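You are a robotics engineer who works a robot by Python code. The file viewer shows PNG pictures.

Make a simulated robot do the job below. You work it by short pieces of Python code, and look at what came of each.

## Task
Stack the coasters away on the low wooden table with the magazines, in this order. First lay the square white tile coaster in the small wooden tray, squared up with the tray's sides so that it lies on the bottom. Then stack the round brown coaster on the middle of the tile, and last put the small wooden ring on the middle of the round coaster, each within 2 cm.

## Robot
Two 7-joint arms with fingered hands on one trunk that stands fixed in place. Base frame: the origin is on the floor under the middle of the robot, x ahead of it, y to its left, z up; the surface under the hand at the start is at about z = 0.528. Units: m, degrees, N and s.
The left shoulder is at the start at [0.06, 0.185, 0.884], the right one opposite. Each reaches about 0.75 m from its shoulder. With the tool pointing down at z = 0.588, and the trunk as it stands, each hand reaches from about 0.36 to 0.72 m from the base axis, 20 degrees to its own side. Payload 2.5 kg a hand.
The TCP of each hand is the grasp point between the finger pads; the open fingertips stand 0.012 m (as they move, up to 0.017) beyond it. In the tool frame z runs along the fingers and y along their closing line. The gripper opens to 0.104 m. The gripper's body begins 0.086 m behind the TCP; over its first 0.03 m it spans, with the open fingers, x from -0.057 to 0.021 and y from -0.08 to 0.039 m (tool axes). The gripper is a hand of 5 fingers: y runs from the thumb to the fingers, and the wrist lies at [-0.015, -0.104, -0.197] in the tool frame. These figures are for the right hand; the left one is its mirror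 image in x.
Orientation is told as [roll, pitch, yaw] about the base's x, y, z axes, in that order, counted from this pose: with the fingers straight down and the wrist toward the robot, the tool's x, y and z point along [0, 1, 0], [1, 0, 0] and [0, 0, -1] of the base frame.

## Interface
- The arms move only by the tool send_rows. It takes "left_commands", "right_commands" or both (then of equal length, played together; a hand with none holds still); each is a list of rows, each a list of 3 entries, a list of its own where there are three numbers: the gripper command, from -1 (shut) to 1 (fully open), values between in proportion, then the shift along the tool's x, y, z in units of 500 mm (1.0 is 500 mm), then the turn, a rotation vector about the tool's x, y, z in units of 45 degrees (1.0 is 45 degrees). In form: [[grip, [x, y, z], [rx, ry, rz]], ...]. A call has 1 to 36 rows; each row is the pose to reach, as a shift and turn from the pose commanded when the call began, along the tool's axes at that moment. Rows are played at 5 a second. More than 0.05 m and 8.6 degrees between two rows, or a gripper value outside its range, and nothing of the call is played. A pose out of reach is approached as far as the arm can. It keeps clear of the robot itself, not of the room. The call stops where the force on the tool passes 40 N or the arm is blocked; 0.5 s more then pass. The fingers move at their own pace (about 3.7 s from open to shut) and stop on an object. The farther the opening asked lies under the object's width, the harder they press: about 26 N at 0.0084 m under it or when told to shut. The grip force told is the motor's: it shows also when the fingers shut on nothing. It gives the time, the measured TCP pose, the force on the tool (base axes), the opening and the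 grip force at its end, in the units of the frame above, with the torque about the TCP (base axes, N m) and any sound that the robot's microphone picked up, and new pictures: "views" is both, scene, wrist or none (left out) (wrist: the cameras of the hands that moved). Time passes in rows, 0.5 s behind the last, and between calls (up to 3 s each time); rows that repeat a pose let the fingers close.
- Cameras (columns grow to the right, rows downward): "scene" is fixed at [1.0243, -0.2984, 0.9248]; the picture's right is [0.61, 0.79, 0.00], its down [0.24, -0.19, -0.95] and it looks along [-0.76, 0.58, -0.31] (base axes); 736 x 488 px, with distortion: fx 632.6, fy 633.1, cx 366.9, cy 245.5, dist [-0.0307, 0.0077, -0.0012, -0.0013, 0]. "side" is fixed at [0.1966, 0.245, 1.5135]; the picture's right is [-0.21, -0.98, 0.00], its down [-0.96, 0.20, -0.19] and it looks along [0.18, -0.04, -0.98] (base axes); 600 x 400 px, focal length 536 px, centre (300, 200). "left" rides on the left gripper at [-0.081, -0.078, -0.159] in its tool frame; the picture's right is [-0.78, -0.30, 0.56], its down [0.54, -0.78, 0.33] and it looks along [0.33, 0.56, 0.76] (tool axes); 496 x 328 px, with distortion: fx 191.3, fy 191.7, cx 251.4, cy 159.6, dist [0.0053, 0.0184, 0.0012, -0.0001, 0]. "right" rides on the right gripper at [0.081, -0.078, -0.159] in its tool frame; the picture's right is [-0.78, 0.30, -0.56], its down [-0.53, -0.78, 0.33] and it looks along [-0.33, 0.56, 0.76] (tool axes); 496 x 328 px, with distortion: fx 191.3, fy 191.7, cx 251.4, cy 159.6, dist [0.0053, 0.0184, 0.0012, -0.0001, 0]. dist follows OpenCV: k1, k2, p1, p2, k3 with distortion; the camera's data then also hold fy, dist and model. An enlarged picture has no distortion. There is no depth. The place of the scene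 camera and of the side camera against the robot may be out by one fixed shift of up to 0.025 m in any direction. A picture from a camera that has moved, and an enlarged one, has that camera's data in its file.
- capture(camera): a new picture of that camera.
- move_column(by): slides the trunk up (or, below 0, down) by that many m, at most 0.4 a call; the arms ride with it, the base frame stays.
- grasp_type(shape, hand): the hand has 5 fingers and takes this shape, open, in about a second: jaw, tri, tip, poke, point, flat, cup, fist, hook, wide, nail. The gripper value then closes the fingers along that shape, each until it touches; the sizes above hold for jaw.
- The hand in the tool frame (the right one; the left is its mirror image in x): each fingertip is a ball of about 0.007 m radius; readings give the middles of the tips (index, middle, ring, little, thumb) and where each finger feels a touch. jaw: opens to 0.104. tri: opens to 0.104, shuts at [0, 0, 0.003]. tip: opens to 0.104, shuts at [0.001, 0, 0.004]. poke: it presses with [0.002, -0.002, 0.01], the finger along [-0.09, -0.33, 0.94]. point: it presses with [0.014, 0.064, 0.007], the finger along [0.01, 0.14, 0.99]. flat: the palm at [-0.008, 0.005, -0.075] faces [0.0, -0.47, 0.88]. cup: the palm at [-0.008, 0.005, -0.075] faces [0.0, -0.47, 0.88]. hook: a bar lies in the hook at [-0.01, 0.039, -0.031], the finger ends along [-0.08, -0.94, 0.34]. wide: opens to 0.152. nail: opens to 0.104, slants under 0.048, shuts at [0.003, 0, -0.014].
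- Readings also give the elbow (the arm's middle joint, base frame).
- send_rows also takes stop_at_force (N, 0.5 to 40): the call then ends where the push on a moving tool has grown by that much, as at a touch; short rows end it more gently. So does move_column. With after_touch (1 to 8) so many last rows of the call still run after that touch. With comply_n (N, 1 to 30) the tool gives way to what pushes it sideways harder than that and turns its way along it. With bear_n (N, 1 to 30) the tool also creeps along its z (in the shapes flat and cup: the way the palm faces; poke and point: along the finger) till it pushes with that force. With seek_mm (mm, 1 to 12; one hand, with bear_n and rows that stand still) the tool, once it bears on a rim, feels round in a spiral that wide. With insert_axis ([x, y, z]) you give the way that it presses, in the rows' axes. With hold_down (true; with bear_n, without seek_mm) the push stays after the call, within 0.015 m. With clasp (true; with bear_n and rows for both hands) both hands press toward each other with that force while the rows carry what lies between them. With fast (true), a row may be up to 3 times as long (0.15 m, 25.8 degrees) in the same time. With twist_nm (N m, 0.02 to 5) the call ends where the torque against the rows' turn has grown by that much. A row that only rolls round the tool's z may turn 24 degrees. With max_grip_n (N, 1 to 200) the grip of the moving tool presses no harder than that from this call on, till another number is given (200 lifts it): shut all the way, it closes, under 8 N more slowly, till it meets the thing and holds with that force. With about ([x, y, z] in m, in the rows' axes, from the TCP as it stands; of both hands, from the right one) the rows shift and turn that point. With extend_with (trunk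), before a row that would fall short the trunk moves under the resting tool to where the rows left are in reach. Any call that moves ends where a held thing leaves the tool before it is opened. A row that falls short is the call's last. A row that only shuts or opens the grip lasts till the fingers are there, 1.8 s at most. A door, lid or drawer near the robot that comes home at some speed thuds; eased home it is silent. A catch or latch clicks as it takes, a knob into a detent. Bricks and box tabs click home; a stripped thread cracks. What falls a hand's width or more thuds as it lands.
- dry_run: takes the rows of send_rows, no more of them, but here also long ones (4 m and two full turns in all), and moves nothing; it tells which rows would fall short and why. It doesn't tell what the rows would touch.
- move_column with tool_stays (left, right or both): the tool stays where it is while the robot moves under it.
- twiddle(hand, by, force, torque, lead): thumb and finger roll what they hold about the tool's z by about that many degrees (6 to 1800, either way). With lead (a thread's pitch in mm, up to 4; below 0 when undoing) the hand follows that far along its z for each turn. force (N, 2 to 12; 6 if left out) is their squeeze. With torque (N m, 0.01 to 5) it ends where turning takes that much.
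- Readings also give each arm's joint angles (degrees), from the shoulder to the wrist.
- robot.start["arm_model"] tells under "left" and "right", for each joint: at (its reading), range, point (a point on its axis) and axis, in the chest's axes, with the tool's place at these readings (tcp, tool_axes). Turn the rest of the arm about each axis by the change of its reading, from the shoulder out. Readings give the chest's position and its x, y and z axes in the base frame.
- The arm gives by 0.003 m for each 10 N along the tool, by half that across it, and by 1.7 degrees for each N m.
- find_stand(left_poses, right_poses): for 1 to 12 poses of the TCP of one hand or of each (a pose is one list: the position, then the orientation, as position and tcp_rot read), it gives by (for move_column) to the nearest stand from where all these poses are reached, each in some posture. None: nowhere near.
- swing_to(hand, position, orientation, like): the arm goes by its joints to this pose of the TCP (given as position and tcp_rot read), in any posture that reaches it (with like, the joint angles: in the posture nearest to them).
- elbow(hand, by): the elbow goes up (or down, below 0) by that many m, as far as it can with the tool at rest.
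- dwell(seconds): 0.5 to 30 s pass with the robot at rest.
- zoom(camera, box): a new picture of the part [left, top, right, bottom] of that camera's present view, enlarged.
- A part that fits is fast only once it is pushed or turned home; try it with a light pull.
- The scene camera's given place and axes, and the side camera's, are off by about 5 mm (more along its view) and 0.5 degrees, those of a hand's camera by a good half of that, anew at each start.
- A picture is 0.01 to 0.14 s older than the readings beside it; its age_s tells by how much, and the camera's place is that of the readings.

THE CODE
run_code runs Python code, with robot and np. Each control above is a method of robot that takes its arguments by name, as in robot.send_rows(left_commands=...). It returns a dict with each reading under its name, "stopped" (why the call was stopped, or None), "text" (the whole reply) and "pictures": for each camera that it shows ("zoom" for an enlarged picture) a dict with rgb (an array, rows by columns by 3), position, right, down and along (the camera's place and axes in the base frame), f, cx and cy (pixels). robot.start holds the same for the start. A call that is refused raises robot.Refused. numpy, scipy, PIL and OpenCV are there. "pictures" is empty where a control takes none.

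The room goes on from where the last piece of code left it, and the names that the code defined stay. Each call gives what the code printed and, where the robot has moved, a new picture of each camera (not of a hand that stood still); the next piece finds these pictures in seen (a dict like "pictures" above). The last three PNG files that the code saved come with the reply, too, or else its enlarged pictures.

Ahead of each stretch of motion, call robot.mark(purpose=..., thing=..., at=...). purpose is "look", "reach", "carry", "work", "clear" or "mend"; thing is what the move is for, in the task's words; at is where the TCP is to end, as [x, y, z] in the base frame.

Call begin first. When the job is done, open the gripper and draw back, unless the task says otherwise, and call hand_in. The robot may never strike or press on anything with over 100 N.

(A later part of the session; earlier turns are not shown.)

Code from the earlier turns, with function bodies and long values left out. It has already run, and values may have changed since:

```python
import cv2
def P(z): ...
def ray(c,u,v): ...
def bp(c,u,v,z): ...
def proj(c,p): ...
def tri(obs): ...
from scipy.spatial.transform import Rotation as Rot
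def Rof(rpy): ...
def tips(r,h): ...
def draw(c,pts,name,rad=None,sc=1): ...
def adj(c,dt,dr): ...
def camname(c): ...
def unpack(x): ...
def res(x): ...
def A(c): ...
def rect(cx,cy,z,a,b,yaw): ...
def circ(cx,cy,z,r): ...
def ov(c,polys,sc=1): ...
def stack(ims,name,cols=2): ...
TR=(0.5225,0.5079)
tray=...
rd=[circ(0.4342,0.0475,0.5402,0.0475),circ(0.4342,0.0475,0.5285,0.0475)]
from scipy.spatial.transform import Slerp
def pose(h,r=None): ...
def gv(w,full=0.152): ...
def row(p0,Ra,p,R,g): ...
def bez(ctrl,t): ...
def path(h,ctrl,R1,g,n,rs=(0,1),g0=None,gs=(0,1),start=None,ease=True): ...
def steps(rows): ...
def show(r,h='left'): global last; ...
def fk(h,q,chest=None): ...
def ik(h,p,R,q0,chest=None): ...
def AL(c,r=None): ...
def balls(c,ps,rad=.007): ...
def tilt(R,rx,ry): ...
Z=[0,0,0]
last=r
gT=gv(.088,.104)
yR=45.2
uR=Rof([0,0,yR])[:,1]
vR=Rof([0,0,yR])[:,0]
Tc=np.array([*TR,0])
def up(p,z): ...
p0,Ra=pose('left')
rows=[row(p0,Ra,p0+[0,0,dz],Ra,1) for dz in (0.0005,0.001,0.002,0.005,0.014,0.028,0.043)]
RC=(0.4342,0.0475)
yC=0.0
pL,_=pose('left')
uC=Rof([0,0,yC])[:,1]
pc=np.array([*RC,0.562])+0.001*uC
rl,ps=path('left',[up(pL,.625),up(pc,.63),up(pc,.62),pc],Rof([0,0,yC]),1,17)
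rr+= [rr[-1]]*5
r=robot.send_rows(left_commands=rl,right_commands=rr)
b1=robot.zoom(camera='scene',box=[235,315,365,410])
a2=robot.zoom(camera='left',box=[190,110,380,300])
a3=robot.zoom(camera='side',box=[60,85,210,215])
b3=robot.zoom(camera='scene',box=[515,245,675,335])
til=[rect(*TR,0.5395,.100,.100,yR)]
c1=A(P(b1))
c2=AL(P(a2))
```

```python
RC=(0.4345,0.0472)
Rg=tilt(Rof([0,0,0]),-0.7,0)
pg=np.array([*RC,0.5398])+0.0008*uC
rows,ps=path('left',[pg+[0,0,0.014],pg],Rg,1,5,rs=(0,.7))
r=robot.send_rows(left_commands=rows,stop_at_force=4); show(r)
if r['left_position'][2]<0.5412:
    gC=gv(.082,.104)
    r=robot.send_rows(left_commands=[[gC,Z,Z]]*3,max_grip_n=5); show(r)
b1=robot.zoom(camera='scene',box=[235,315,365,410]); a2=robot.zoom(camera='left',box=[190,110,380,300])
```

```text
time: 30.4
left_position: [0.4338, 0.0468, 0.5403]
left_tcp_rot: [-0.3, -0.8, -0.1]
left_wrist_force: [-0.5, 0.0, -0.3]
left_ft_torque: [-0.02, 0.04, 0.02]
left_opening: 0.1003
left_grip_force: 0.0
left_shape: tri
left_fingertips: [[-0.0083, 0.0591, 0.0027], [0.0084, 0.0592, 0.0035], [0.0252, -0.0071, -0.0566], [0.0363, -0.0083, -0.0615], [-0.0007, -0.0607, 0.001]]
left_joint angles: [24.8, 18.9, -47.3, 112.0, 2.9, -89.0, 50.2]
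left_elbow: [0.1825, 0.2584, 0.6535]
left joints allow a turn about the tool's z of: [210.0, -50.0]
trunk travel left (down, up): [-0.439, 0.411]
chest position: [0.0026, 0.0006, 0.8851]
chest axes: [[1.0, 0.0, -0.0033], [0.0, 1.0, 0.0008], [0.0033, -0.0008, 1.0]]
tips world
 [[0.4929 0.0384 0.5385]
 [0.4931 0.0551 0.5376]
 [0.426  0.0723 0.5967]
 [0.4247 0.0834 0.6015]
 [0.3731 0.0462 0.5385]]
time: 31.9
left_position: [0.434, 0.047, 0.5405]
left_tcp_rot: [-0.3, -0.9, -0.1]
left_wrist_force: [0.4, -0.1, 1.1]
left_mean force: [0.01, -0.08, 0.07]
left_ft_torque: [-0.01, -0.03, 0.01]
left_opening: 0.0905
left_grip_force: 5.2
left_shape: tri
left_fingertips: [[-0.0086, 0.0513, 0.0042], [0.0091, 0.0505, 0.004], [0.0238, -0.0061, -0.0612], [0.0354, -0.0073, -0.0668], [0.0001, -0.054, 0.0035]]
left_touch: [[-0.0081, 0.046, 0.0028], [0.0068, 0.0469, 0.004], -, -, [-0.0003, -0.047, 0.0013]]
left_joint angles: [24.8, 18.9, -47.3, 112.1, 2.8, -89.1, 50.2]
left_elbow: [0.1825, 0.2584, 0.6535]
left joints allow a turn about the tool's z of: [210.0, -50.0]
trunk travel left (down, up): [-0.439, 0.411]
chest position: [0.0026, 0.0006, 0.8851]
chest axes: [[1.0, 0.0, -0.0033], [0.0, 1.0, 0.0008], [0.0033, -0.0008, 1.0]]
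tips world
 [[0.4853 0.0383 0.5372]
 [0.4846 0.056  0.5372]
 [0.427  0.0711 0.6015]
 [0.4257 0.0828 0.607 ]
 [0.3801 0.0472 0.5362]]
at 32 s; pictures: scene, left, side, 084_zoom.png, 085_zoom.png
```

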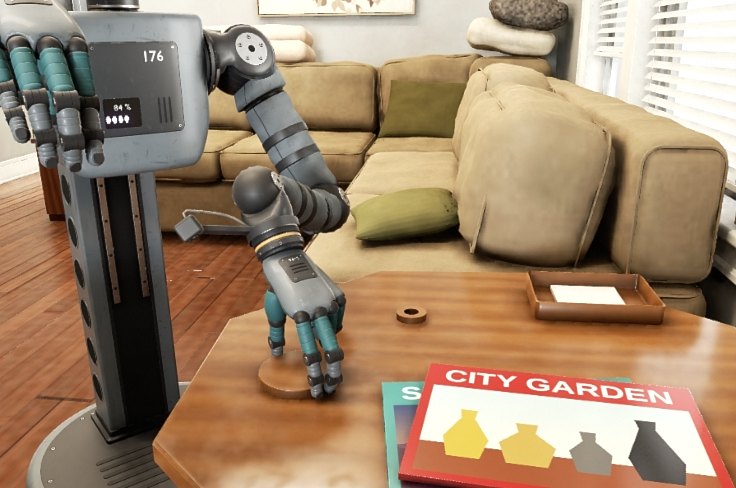

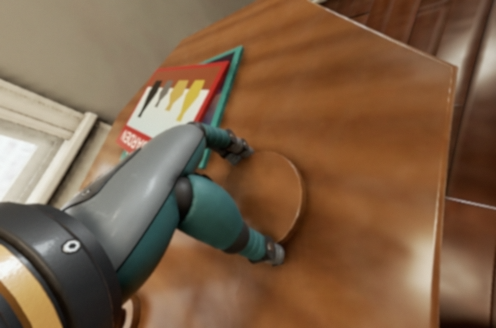

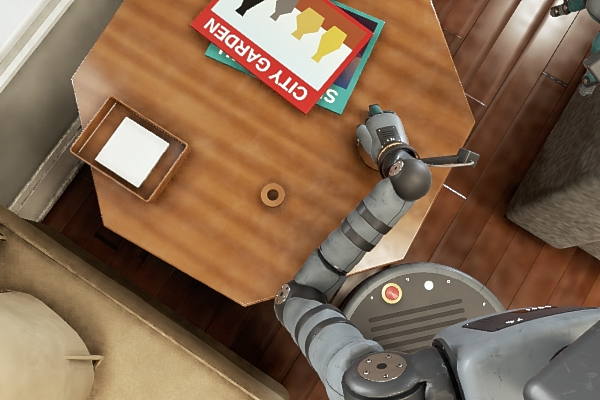

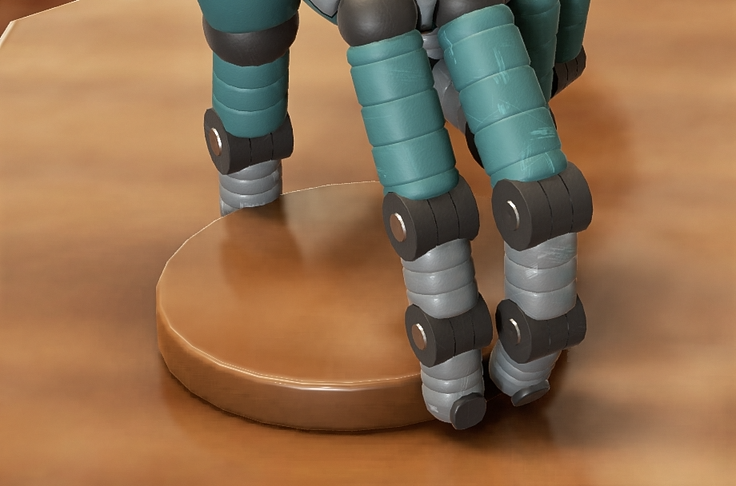

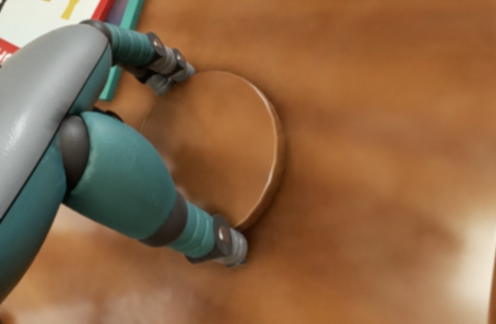

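```python
cs=A(P(a3)); m=(cs['rgb'].astype(int).min(axis=2)>185).astype(np.uint8)
n,lab,stt,cen=cv2.connectedComponentsWithStats(m); k=lab[205,290]
ys,xs=np.nonzero(lab==k); hull=cv2.convexHull(np.c_[xs,ys].astype(np.int32))[:,0]
W=np.array([bp(cs,x,y,0.5385)[:2] for x,y in hull]); rr_=cv2.minAreaRect((W*1000).astype(np.float32)); print(rr_)
TC=np.array([*rr_[0],0])/1000
assert np.linalg.norm(TC-Tc)<0.005
p0,Ra=pose('left')
pe=TC+0.0003*uR+[0,0,0.559]
Rp=tilt(Rof([0,0,yR]),-0.8,0)
rows,ps=path('left',[up(p0,.605),up(p0,.6),up(pe,.61),up(pe,.61),up(pe,.61),pe],Rp,gC,24,rs=(.05,.9))
ok=True
for p in ps:
    a,b=(p-Tc)@uR,(p-Tc)@vR; print(round(a,4),round(b,4),round(p[2],4))
    if abs(a)<.17 and abs(b)<.13 and (abs(a)>.01 or abs(b)>.006) and p[2]<.58: ok=False
print(steps(rows),ok)
d=robot.dry_run(left_commands=rows)['text']; print(d)
if ok and 'every row' in d:
    robot.mark(purpose='carry',thing='round brown coaster',at=[float(pe[0]),float(pe[1]),0.551])
    r=robot.send_rows(left_commands=rows); show(r)
    b3=robot.zoom(camera='scene',box=[515,245,675,335]); a2=robot.zoom(camera='left',box=[170,80,390,310])
```

```text
((520.9468994140625, 508.40789794921875), (99.57377624511719, 99.24073791503906), 45.58273696899414)
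-0.3894 -0.262 0.5428
-0.3893 -0.2619 0.5496
-0.3879 -0.2609 0.5606
-0.3808 -0.2561 0.5731
-0.3667 -0.2466 0.5821
-0.3483 -0.2342 0.588
-0.327 -0.2197 0.5923
-0.3032 -0.2036 0.5956
-0.2774 -0.1861 0.5982
-0.2502 -0.1677 0.6003
-0.222 -0.1486 0.602
-0.1932 -0.1291 0.6034
-0.1645 -0.1097 0.6045
-0.1363 -0.0905 0.6053
-0.109 -0.072 0.6058
-0.0831 -0.0545 0.6059
-0.0592 -0.0383 0.6055
-0.0375 -0.0237 0.6044
-0.0187 -0.0109 0.6016
-0.0044 -0.0012 0.5937
-0.0007 0.0013 0.5792
-0.0004 0.0015 0.5681
-0.0004 0.0015 0.5613
-0.0004 0.0015 0.559
(np.float64(0.03472719445786436), np.float64(3.478561086611345)) True
every row is in reach
left fingertips at the last pose, as now bent (base frame): [[0.565, 0.539, 0.556], [0.552, 0.551, 0.556], [0.5, 0.52, 0.622], [0.491, 0.528, 0.627], [0.484, 0.47, 0.556]]
time: 37.2
left_position: [0.5221, 0.51, 0.5592]
left_tcp_rot: [0.0, -1.1, 45.0]
left_wrist_force: [-0.3, -0.3, -0.8]
left_ft_torque: [-0.01, 0.01, 0.01]
left_opening: 0.0923
left_grip_force: 5.1
left_shape: tri
left_fingertips: [[-0.008, 0.0511, 0.0044], [0.0084, 0.0508, 0.0044], [0.0247, -0.0043, -0.0647], [0.0357, -0.0057, -0.0688], [0.0001, -0.054, 0.0035]]
left_touch: [[-0.0079, 0.0467, 0.0035], [0.0076, 0.0462, 0.0053], -, -, [0.0005, -0.047, 0.001]]
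left_joint angles: [34.8, 44.3, -9.3, 62.0, 20.7, -65.6, 35.0]
left_elbow: [0.186, 0.3701, 0.7364]
left joints allow a turn about the tool's z of: [50.0, -50.0]
trunk travel left (down, up): [-0.439, 0.411]
chest position: [0.0033, 0.0015, 0.8847]
chest axes: [[1.0, 0.0, -0.0036], [0.0, 1.0, -0.0009], [0.0036, 0.0009, 1.0]]
tips world
 [[0.5639 0.5405 0.5558]
 [0.5521 0.5519 0.5558]
 [0.5007 0.5235 0.6238]
 [0.4919 0.5303 0.6279]
 [0.4839 0.4719 0.5547]]
at 37 s; pictures: scene, left, side, 089_zoom.png, 090_zoom.png
```

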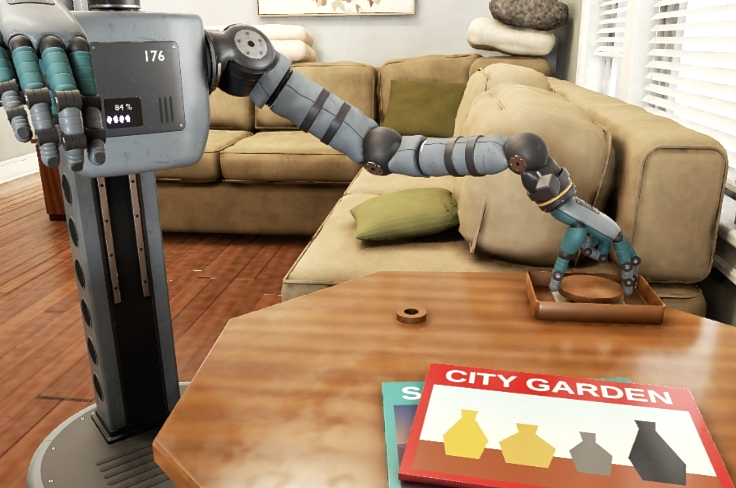

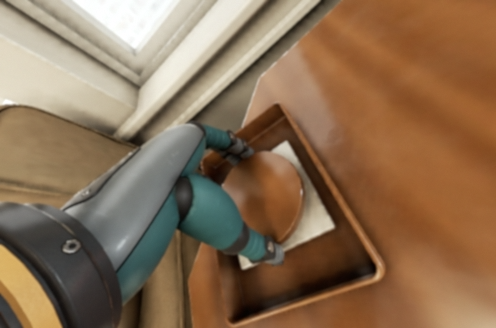

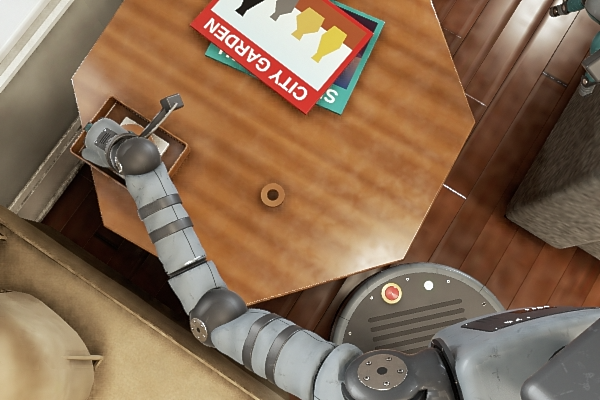

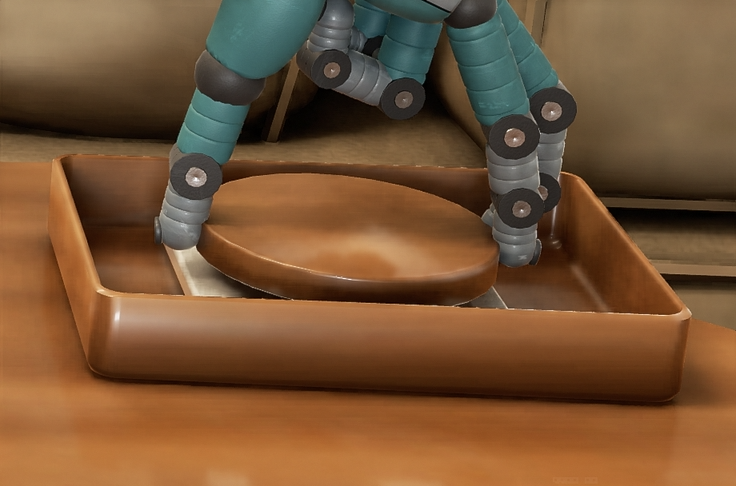

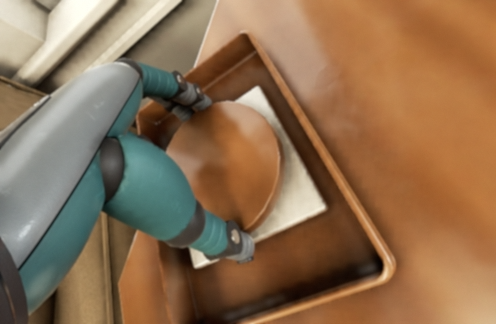

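```python
p0,Ra=pose('left')
corr=up(pe-p0,0)*0.7
rows=[row(p0,Ra,p0+corr*min(1,dz/0.005)-[0,0,dz],Ra,gC) for dz in (0.0025,0.005,0.0065,0.008,0.009,0.010,0.011,0.012,0.013)]
r=robot.send_rows(left_commands=rows,stop_at_force=2.0); show(r)
b3=robot.zoom(camera='scene',box=[515,245,675,335]); a2=robot.zoom(camera='left',box=[170,80,390,310])
```

```text
time: 38.9
left_position: [0.5228, 0.5082, 0.5527]
left_tcp_rot: [0.0, -0.7, 45.0]
left_wrist_force: [-1.0, 0.3, 0.5]
left_ft_torque: [0.03, -0.04, 0.03]
left_opening: 0.0923
left_grip_force: 4.7
left_shape: tri
left_fingertips: [[-0.008, 0.0511, 0.0044], [0.0084, 0.0508, 0.0044], [0.0247, -0.0043, -0.0647], [0.0357, -0.0057, -0.0688], [0.0001, -0.054, 0.0035]]
left_touch: [[-0.0076, 0.0466, 0.0029], [0.0067, 0.0458, 0.0049], -, -, [0.0001, -0.0476, 0.0014]]
left_joint angles: [35.0, 43.8, -9.5, 60.6, 20.6, -64.8, 34.8]
left_elbow: [0.1893, 0.3679, 0.7354]
left joints allow a turn about the tool's z of: [50.0, -50.0]
trunk travel left (down, up): [-0.44, 0.41]
chest position: [0.0031, 0.0013, 0.8847]
chest axes: [[1.0, 0.0, -0.0034], [0.0, 1.0, -0.0007], [0.0034, 0.0007, 1.0]]
stopped in row 6 (left hand): the force on the tool changed by as much as was asked; the commanded pose now lies on the row's line, as far along as the tool got
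tips world
 [[0.5646 0.5387 0.5489]
 [0.5528 0.5501 0.5489]
 [0.5017 0.5221 0.6173]
 [0.4929 0.5288 0.6214]
 [0.4846 0.4701 0.5485]]
at 39 s; pictures: scene, left, side, 093_zoom.png, 094_zoom.png
```

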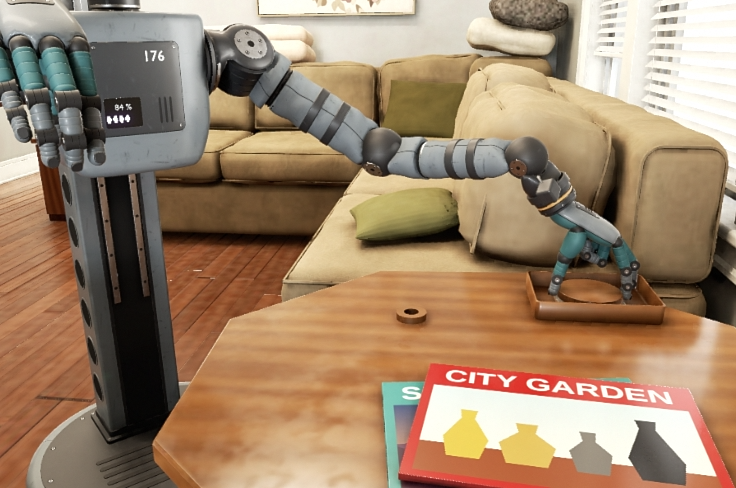

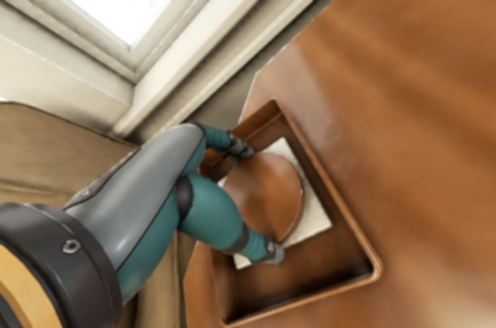

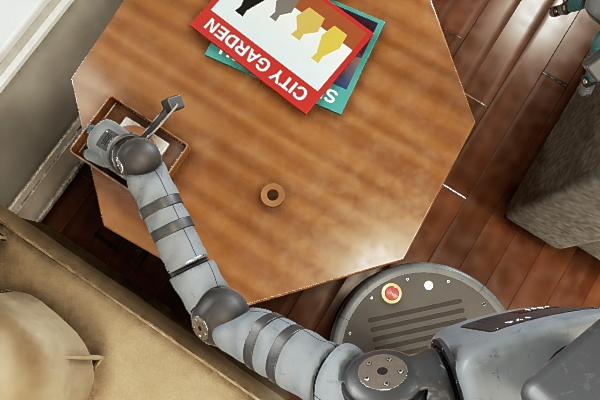

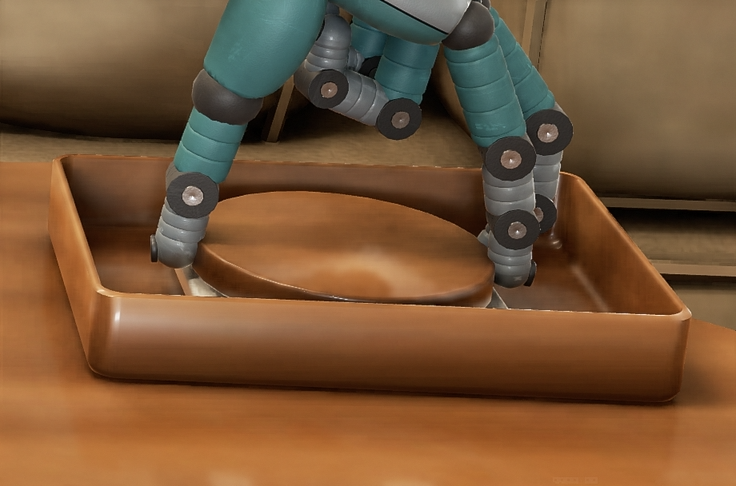

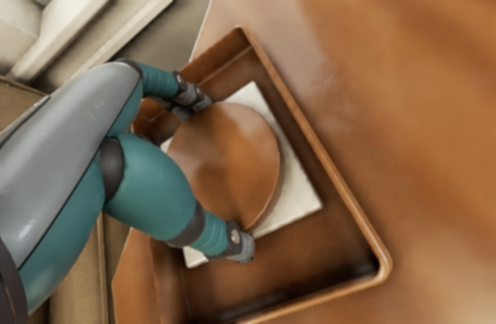

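```python
p0,Ra=pose('left')
robot.mark(purpose='clear',thing='round brown coaster',at=[float(p0[0]),float(p0[1]),0.587])
rows=[row(p0,Ra,p0+[0,0,dz],Ra,1) for dz in (-0.0007,-0.001,0.0,0.004,0.013,0.024,0.035)]
r=robot.send_rows(left_commands=rows); show(r)
RG=(0.3863,0.2675); yG=30.; uG=Rof([0,0,yG])[:,1]
if not any(r.get('left_touch') or [None]) and r['stopped'] is None:
    pL,_=pose('left'); pc=np.array([*RG,0.566])+0.0008*uG; gO=gv(.058,.104)
    rl,ps=path('left',[up(pL,.615),up(pc,.62),up(pc,.61),pc],tilt(Rof([0,0,yG]),-0.5,0),gO,13,g0=1,gs=(.05,.95))
    d=robot.dry_run(left_commands=rl)['text']; print(steps(rl),d)
    if 'every row' in d:
        robot.mark(purpose='reach',thing='small wooden ring',at=[RG[0],RG[1],0.545])
        r=robot.send_rows(left_commands=rl); show(r)
        b1=robot.zoom(camera='scene',box=[355,260,470,336]); a2=robot.zoom(camera='left',box=[190,110,380,300])
        a3=robot.zoom(camera='side',box=[60,85,210,215]); b3=robot.zoom(camera='scene',box=[515,245,675,335])
        rg=[circ(*RG,.5394,.022),circ(*RG,.529,.022)]; rc=[circ(TC[0],TC[1],.5512,.0475)]
        c1=A(P(b1));c2=AL(P(a2))
        stack([ov(c1,rg+balls(c1,tips(last,'left'))),ov(c2,rg+balls(c2,tips(last,'left')),1.48),ov(A(P(a3)),tray[:2]+rc,1.2),ov(A(P(b3)),tray[:2]+rc)],'a.png')
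```

```text
time: 43.1
left_position: [0.5216, 0.508, 0.5875]
left_tcp_rot: [0.0, -0.6, 45.0]
left_wrist_force: [0.3, 0.0, 0.5]
left_ft_torque: [0.03, 0.03, -0.03]
left_opening: 0.0965
left_grip_force: 0.1
left_shape: tri
left_fingertips: [[-0.0078, 0.0565, 0.0031], [0.0075, 0.0579, 0.0039], [0.0247, -0.0067, -0.0557], [0.0357, -0.0082, -0.0607], [-0.0002, -0.0607, 0.0013]]
left_joint angles: [36.5, 45.7, -8.6, 65.2, 21.8, -70.8, 34.2]
left_elbow: [0.1896, 0.3796, 0.7396]
left joints allow a turn about the tool's z of: [60.0, -50.0]
trunk travel left (down, up): [-0.44, 0.41]
chest position: [0.0033, 0.0014, 0.8847]
chest axes: [[1.0, 0.0, -0.0036], [0.0, 1.0, -0.0008], [0.0036, 0.0008, 1.0]]
tips world
 [[0.5671 0.5425 0.585 ]
 [0.5573 0.5543 0.5842]
 [0.499  0.5203 0.6431]
 [0.4901 0.527  0.6481]
 [0.4788 0.4649 0.5856]]
(np.float64(0.036800190855890286), np.float64(1.8080901525345225)) every row is in reach
left fingertips at the last pose, as now bent (base frame): [[0.441, 0.289, 0.563], [0.435, 0.304, 0.562], [0.369, 0.285, 0.621], [0.362, 0.294, 0.627], [0.336, 0.237, 0.563]]
time: 46.4
left_position: [0.3863, 0.2664, 0.5654]
left_tcp_rot: [0.1, -0.8, 30.4]
left_wrist_force: [0.6, 0.8, 0.3]
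left_ft_torque: [-0.02, -0.03, 0.01]
left_opening: 0.0578
left_grip_force: 0.1
left_shape: tri
left_fingertips: [[-0.0092, 0.0361, 0.0034], [0.0095, 0.036, 0.004], [0.0247, -0.0067, -0.0557], [0.0357, -0.0082, -0.0607], [0.0, -0.037, 0.0025]]
left_joint angles: [1.6, 42.0, -14.2, 129.8, 10.0, -94.6, 59.9]
left_elbow: [0.0855, 0.3616, 0.6809]
left joints allow a turn about the tool's z of: [240.0, -30.0]
trunk travel left (down, up): [-0.44, 0.41]
chest position: [0.0027, -0.0002, 0.8843]
chest axes: [[1.0, 0.0, -0.0028], [0.0, 1.0, -0.0001], [0.0028, 0.0001, 1.0]]
tips world
 [[0.4221 0.2768 0.5625]
 [0.4126 0.2928 0.5619]
 [0.3674 0.2838 0.621 ]
 [0.3605 0.2925 0.626 ]
 [0.3544 0.2477 0.5624]]
at 46 s; pictures: scene, left, side, a.png
```

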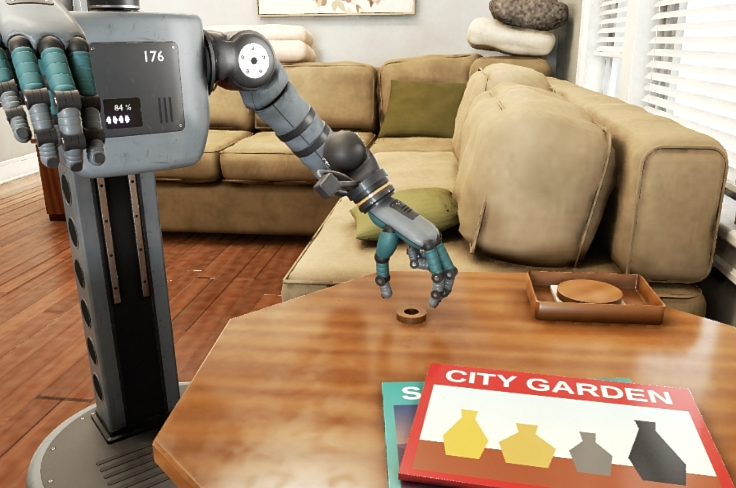

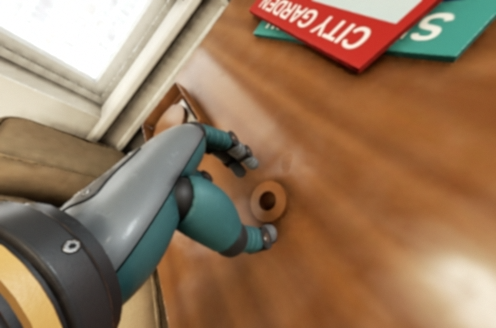

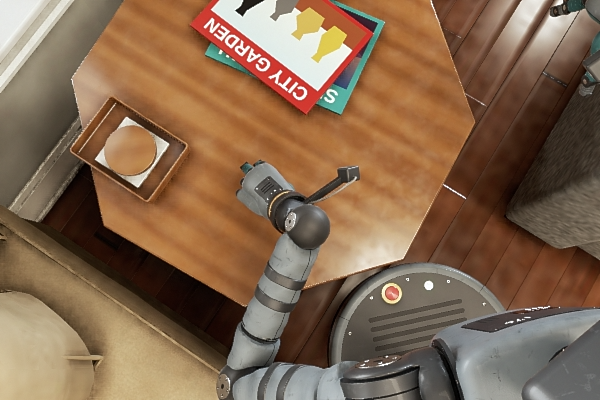

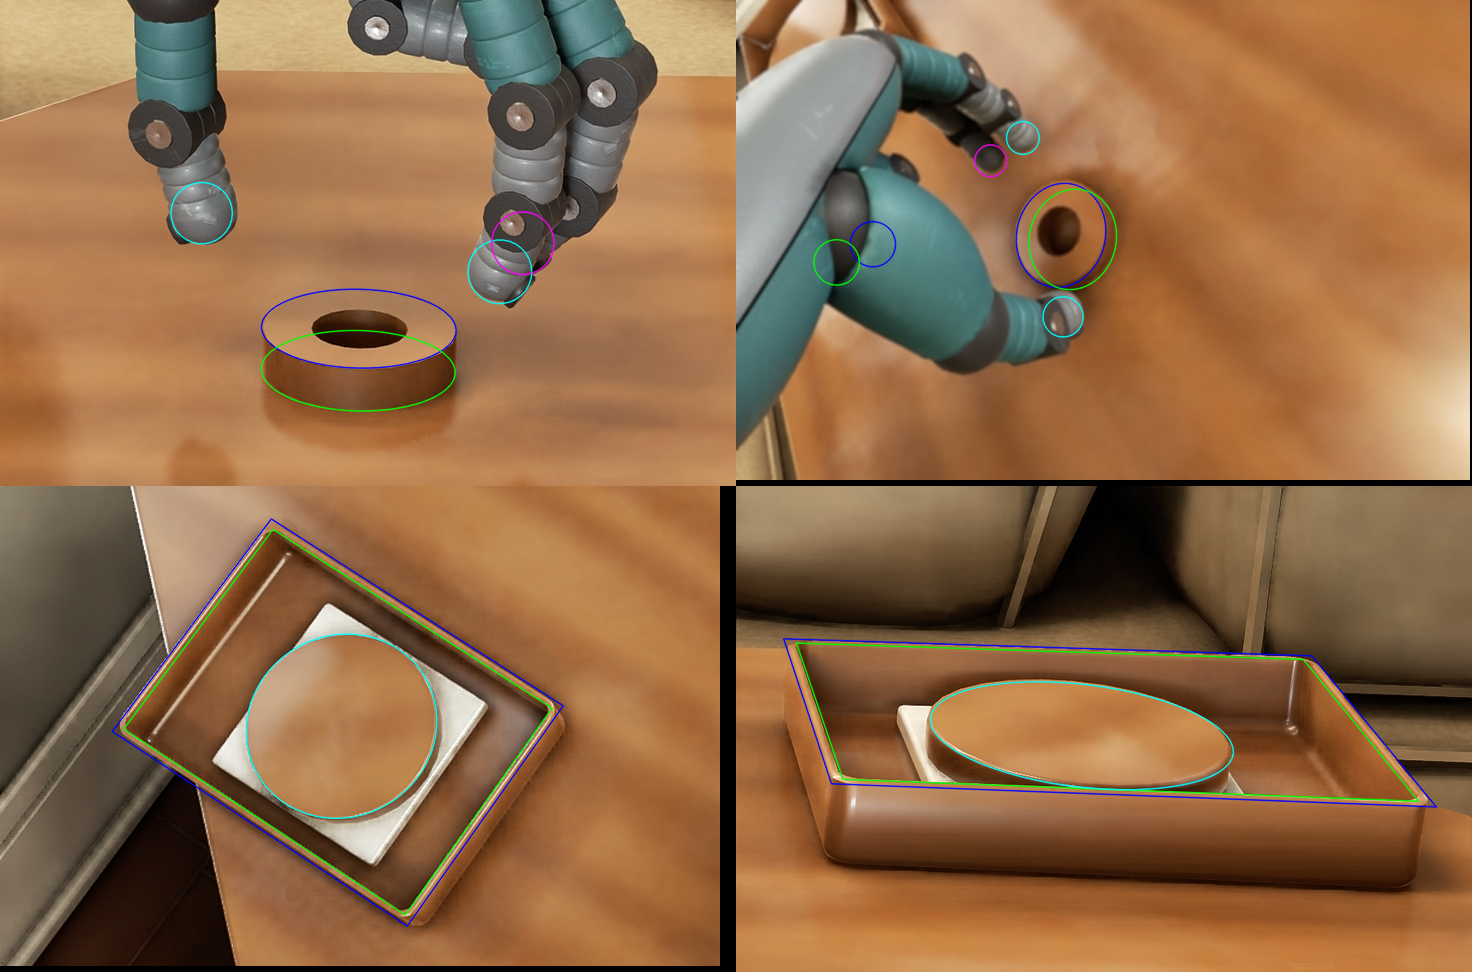

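```python
Rg=tilt(Rof([0,0,yG]),-1.0,0)
pg=np.array([*RG,0.5408])+0.0*uG
rows,ps=path('left',[pg+[0,0,0.014],pg],Rg,gO,5,rs=(0,.7))
r=robot.send_rows(left_commands=rows,stop_at_force=3.5); show(r)
if r['left_position'][2]<0.5425:
    gR=gv(.032,.104)
    r=robot.send_rows(left_commands=[[gR,Z,Z]]*3,max_grip_n=5); show(r)
b1=robot.zoom(camera='scene',box=[355,260,470,336]); a2=robot.zoom(camera='left',box=[190,110,380,300])
```

```text
time: 48.5
left_position: [0.3888, 0.2682, 0.5398]
left_tcp_rot: [0.1, -0.7, 29.9]
left_wrist_force: [0.5, -0.8, 1.6]
left_ft_torque: [-0.05, 0.04, -0.02]
left_opening: 0.0582
left_grip_force: 0.1
left_shape: tri
left_fingertips: [[-0.0092, 0.0361, 0.0034], [0.0084, 0.0368, 0.0037], [0.0247, -0.0067, -0.0557], [0.0357, -0.0082, -0.0607], [0.0, -0.037, 0.0025]]
left_touch: [-, -, -, -, [-0.0049, -0.0411, 0.0122]]
left_joint angles: [-1.1, 41.4, -15.3, 126.3, 7.6, -88.8, 60.2]
left_elbow: [0.0757, 0.3597, 0.675]
left joints allow a turn about the tool's z of: [240.0, -70.0]
trunk travel left (down, up): [-0.44, 0.41]
chest position: [0.0026, -0.0003, 0.8843]
chest axes: [[1.0, 0.0, -0.0027], [0.0, 1.0, 0.0], [0.0027, 0.0, 1.0]]
tips world
 [[0.4247 0.2782 0.5368]
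 [0.4165 0.2939 0.5366]
 [0.3701 0.2858 0.5955]
 [0.3633 0.2946 0.6005]
 [0.3568 0.2498 0.5368]]
time: 49.9
left_position: [0.3887, 0.2686, 0.5399]
left_tcp_rot: [0.1, -0.7, 29.9]
left_wrist_force: [-0.2, 0.4, 0.8]
left_mean force: [-0.08, -0.31, 1.66]
left_ft_torque: [-0.02, 0.02, -0.01]
left_opening: 0.0381
left_grip_force: 4.8
left_shape: tri
left_fingertips: [[-0.0089, 0.0242, 0.0042], [0.009, 0.0252, 0.003], [0.0249, -0.0069, -0.0606], [0.0355, -0.0079, -0.0674], [-0.0001, -0.0288, 0.003]]
left_touch: [[-0.0071, 0.0204, 0.0038], [0.007, 0.0202, 0.0032], -, -, [-0.0011, -0.0254, 0.0048]]
left_joint angles: [-1.1, 41.5, -15.2, 126.3, 7.6, -88.9, 60.2]
left_elbow: [0.0757, 0.3597, 0.675]
left joints allow a turn about the tool's z of: [240.0, -70.0]
trunk travel left (down, up): [-0.44, 0.41]
chest position: [0.0026, -0.0003, 0.8843]
chest axes: [[1.0, 0.0, -0.0027], [0.0, 1.0, 0.0], [0.0027, 0.0, 1.0]]
tips world
 [[0.4142 0.273  0.536 ]
 [0.4061 0.289  0.5372]
 [0.3697 0.2863 0.6005]
 [0.3635 0.2949 0.6073]
 [0.3638 0.2542 0.5365]]
at 50 s; pictures: scene, left, side, 106_zoom.png, 107_zoom.png
```

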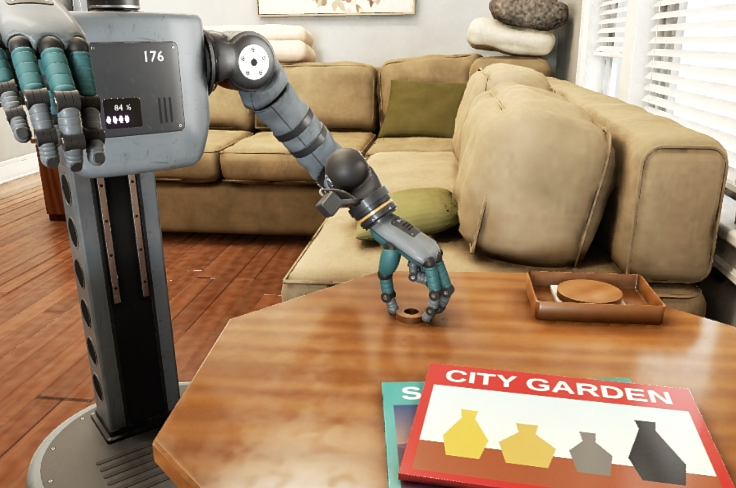

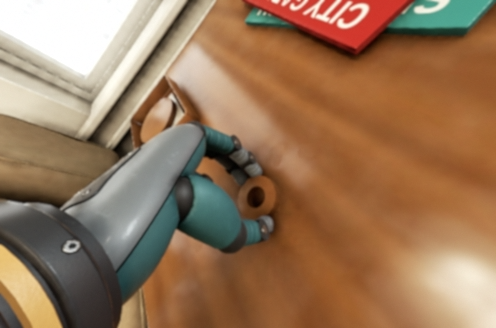

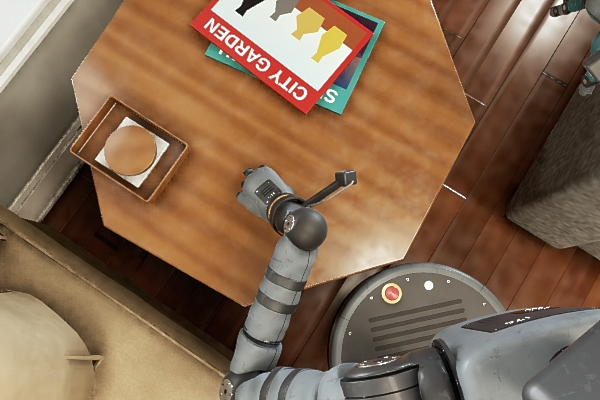

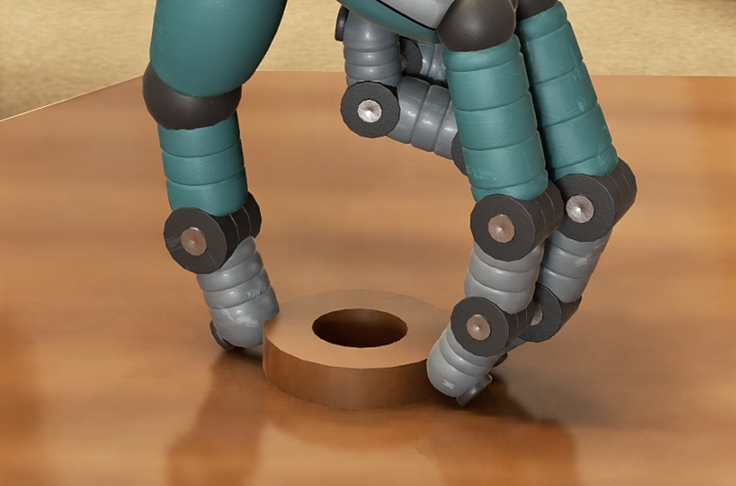

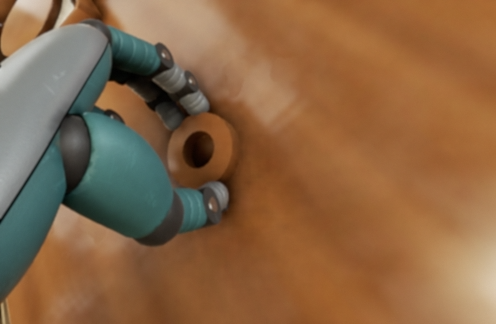

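```python
p0,Ra=pose('left')
pe=TC+0.0012*uR+[0,0,0.569]
Rp=tilt(Rof([0,0,yR]),-0.8,0)
rows,ps=path('left',[up(p0,.6),up(p0,.6),up(pe,.61),up(pe,.605),pe],Rp,gR,17,rs=(.05,.9))
ok=True
for p in ps:
    a,b=(p-Tc)@uR,(p-Tc)@vR
    if abs(a)<.15 and abs(b)<.11 and (abs(a)>.01 or abs(b)>.01) and p[2]<.582: ok=False
d=robot.dry_run(left_commands=rows)['text']; print(steps(rows),ok,d)
if ok and 'every row' in d:
    robot.mark(purpose='carry',thing='small wooden ring',at=[float(pe[0]),float(pe[1]),0.562])
    r=robot.send_rows(left_commands=rows); show(r)
    b3=robot.zoom(camera='scene',box=[535,245,655,325]); a2=robot.zoom(camera='left',box=[170,80,390,310])
```

```text
(np.float64(0.030037353916996294), np.float64(1.6607589061965953)) True every row is in reach
left fingertips at the last pose, as now bent (base frame): [[0.545, 0.52, 0.567], [0.533, 0.533, 0.568], [0.498, 0.521, 0.631], [0.489, 0.528, 0.637], [0.501, 0.488, 0.567]]
time: 54.0
left_position: [0.5218, 0.5094, 0.5693]
left_tcp_rot: [-0.1, -0.9, 45.1]
left_wrist_force: [-0.2, -0.1, -0.2]
left_ft_torque: [0.02, 0.02, 0.0]
left_opening: 0.0374
left_grip_force: 4.8
left_shape: tri
left_fingertips: [[-0.0089, 0.0242, 0.0042], [0.0077, 0.0252, 0.0046], [0.0247, -0.006, -0.064], [0.0371, -0.0055, -0.0687], [-0.0001, -0.0288, 0.003]]
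left_touch: [[-0.007, 0.0204, 0.0039], [0.0074, 0.0201, 0.0047], -, -, [-0.0008, -0.023, 0.0024]]
left_joint angles: [34.9, 45.0, -8.7, 63.7, 21.3, -67.5, 34.8]
left_elbow: [0.1862, 0.3741, 0.7379]
left joints allow a turn about the tool's z of: [60.0, -50.0]
trunk travel left (down, up): [-0.44, 0.41]
chest position: [0.0039, 0.0009, 0.8847]
chest axes: [[1.0, 0.0, -0.0036], [0.0, 1.0, -0.0008], [0.0036, 0.0008, 1.0]]
tips world
 [[0.5452 0.5203 0.5655]
 [0.5342 0.5327 0.5651]
 [0.4993 0.522  0.6332]
 [0.4908 0.531  0.6378]
 [0.5016 0.489  0.5658]]
at 54 s; pictures: scene, left, side, 111_zoom.png, 112_zoom.png
```

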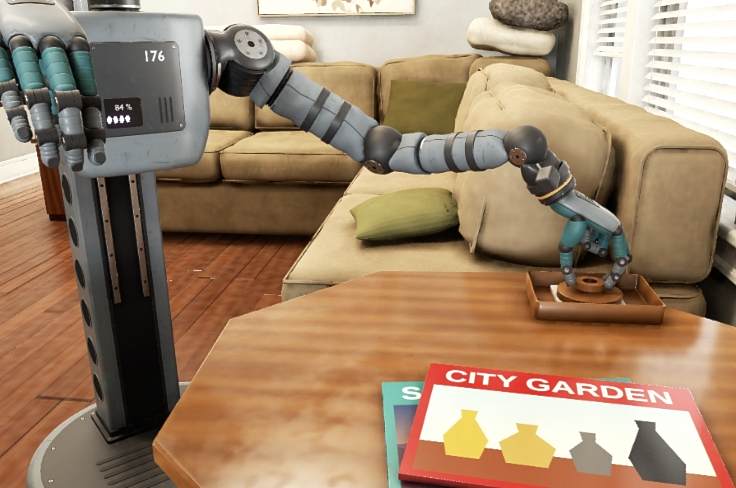

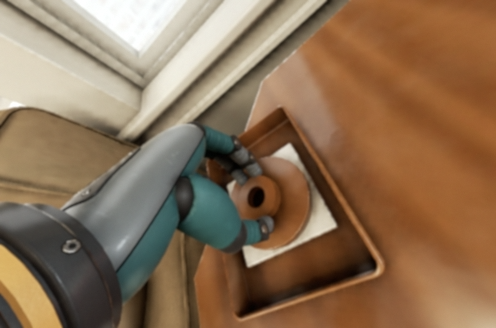

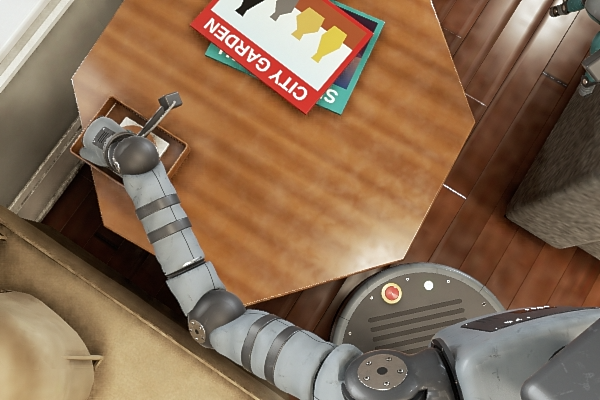

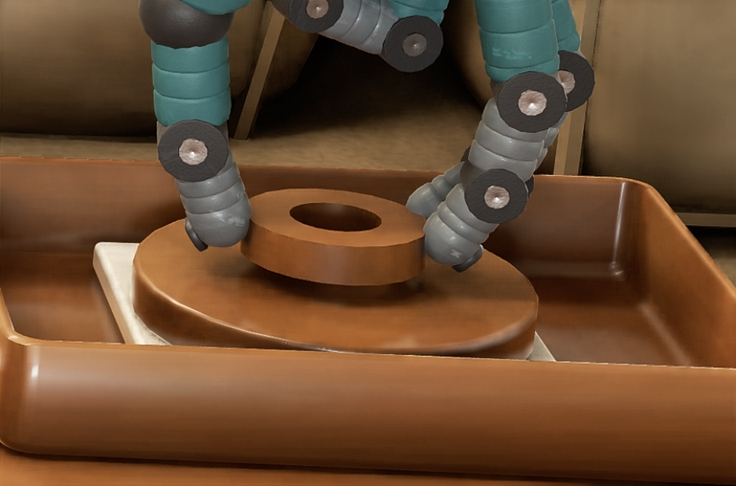

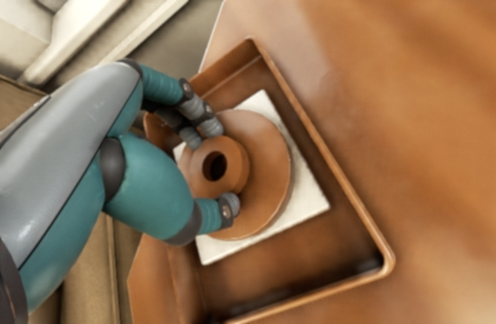

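```python
p0,Ra=pose('left')
rows=[row(p0,Ra,p0-[0,0,dz],Ra,gR) for dz in (0.002,0.004,0.0055,0.0065,0.0075,0.0085,0.0095)]
r=robot.send_rows(left_commands=rows,stop_at_force=2.0); show(r)
b3=robot.zoom(camera='scene',box=[535,245,655,325])
```

```text
time: 55.8
left_position: [0.5219, 0.5077, 0.5632]
left_tcp_rot: [-0.1, -0.9, 45.1]
left_wrist_force: [0.0, -0.2, 1.6]
left_ft_torque: [-0.01, 0.0, 0.0]
left_opening: 0.0374
left_grip_force: 5.5
left_shape: tri
left_fingertips: [[-0.0089, 0.0242, 0.0042], [0.0077, 0.0252, 0.0046], [0.0247, -0.006, -0.064], [0.0371, -0.0055, -0.0687], [-0.0001, -0.0288, 0.003]]
left_touch: [[-0.0074, 0.0199, 0.0042], [0.0078, 0.0193, 0.0034], -, -, [-0.001, -0.0247, 0.0034]]
left_joint angles: [34.7, 44.7, -8.8, 63.2, 21.1, -66.8, 34.9]
left_elbow: [0.1873, 0.3737, 0.7361]
left joints allow a turn about the tool's z of: [60.0, -50.0]
trunk travel left (down, up): [-0.44, 0.41]
chest position: [0.0038, 0.0009, 0.8846]
chest axes: [[1.0, 0.0, -0.0035], [0.0, 1.0, -0.0008], [0.0035, 0.0008, 1.0]]
stopped in row 6 (left hand): the force on the tool changed by as much as was asked; the commanded pose now lies on the row's line, as far along as the tool got
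tips world
 [[0.5453 0.5186 0.5594]
 [0.5343 0.531  0.559 ]
 [0.4994 0.5203 0.6271]
 [0.4909 0.5293 0.6317]
 [0.5017 0.4873 0.5597]]
at 56 s; pictures: scene, left, side, 115_zoom.png
```

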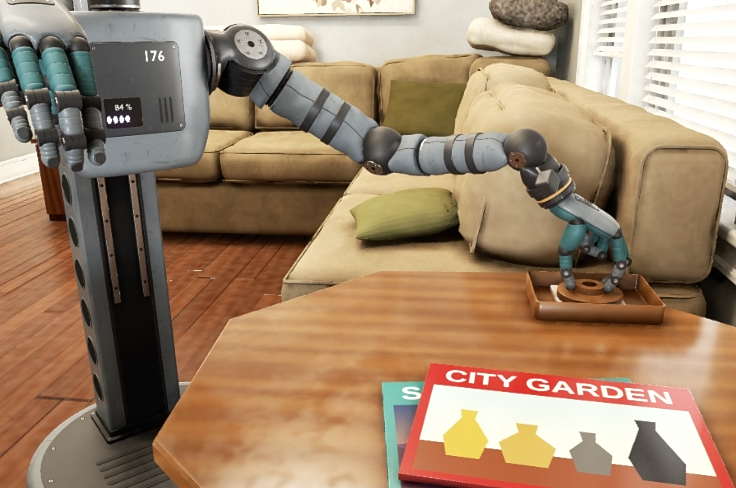

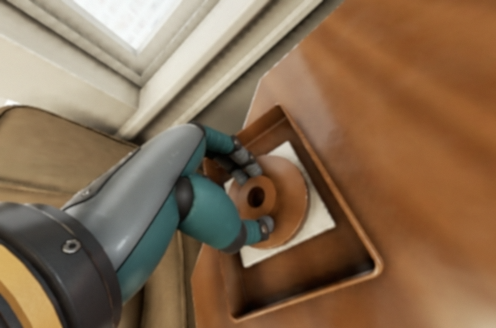

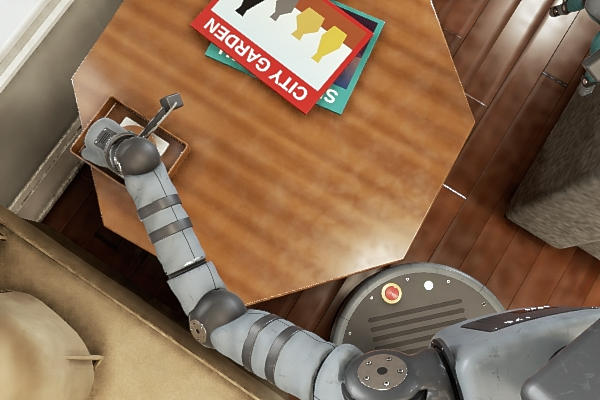

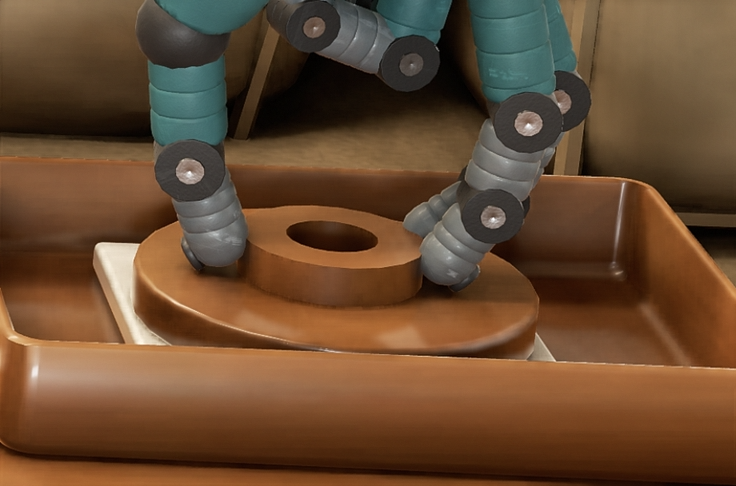

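```python
p0,Ra=pose('left'); pend=np.array([0.43,0.35,0.68])
robot.mark(purpose='clear',thing='small wooden ring',at=[float(x) for x in pend])
g1=gv(.06,.104)
rows=[row(p0,Ra,p0+[0,0,dz],Ra,g1) for dz in (0.0004,0.001,0.002,0.004)]
p1=p0+[0,0,0.004]; R1=Rof([0,0,30])
_,ps=path('left',[up(p1,.64),up(p1,.67),pend],R1,1,13,start=(p1,Ra))
sl=Slerp([0,1],Rot.from_matrix([Ra,R1]))
for i,p in enumerate(ps):
    s=np.clip((i-2)/10,0,1); rows.append(row(p0,Ra,p,sl(s).as_matrix(),g1+(1-g1)*s))
d=robot.dry_run(left_commands=rows)['text']; print(steps(rows),d)
if 'every row' in d:
    r=robot.send_rows(left_commands=rows); show(r)
    a3=robot.zoom(camera='side',box=[60,90,200,210]); b3=robot.zoom(camera='scene',box=[515,245,675,335])
    pl=[tray[0],rect(TC[0],TC[1],.5395,.1,.1,yR),circ(TC[0],TC[1],.5512,.0475),circ(TC[0],TC[1],.5615,.022)]
    stack([ov(A(P(a3)),pl,1.2),ov(A(P(b3)),pl),cv2.resize(P(a3)['rgb'],None,fx=1.2,fy=1.2),P(b3)['rgb']],'a.png')
```

```text
(np.float64(0.03028014582320186), np.float64(1.5126186866004492)) every row is in reach
left fingertips at the last pose, as now bent (base frame): [[0.455, 0.355, 0.677], [0.447, 0.37, 0.677], [0.411, 0.369, 0.745], [0.405, 0.38, 0.75], [0.404, 0.336, 0.678]]
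time: 60.6
left_position: [0.4295, 0.3514, 0.6814]
left_tcp_rot: [0.2, -0.3, 30.1]
left_wrist_force: [0.1, 0.1, 0.7]
left_ft_torque: [0.0, 0.02, 0.03]
left_opening: 0.1041
left_grip_force: 0.0
left_shape: tri
left_fingertips: [[-0.0084, 0.0587, 0.0032], [0.0084, 0.0588, 0.0044], [0.0251, -0.0077, -0.0556], [0.0353, -0.009, -0.062], [0.0002, -0.0597, 0.0022]]
left_joint angles: [20.0, 50.7, 1.1, 120.5, 32.9, -103.4, 44.3]
left_elbow: [0.1366, 0.3936, 0.7326]
left joints allow a turn about the tool's z of: [200.0, -130.0]
trunk travel left (down, up): [-0.44, 0.41]
chest position: [0.0035, 0.0006, 0.8847]
chest axes: [[1.0, 0.0, -0.0031], [0.0, 1.0, -0.0005], [0.0031, 0.0005, 1.0]]
tips world
 [[0.4845 0.3736 0.6785]
 [0.4762 0.3882 0.6773]
 [0.4101 0.3689 0.737 ]
 [0.4038 0.3771 0.7435]
 [0.3778 0.3216 0.6789]]
at 61 s; pictures: scene, left, side, a.png
```

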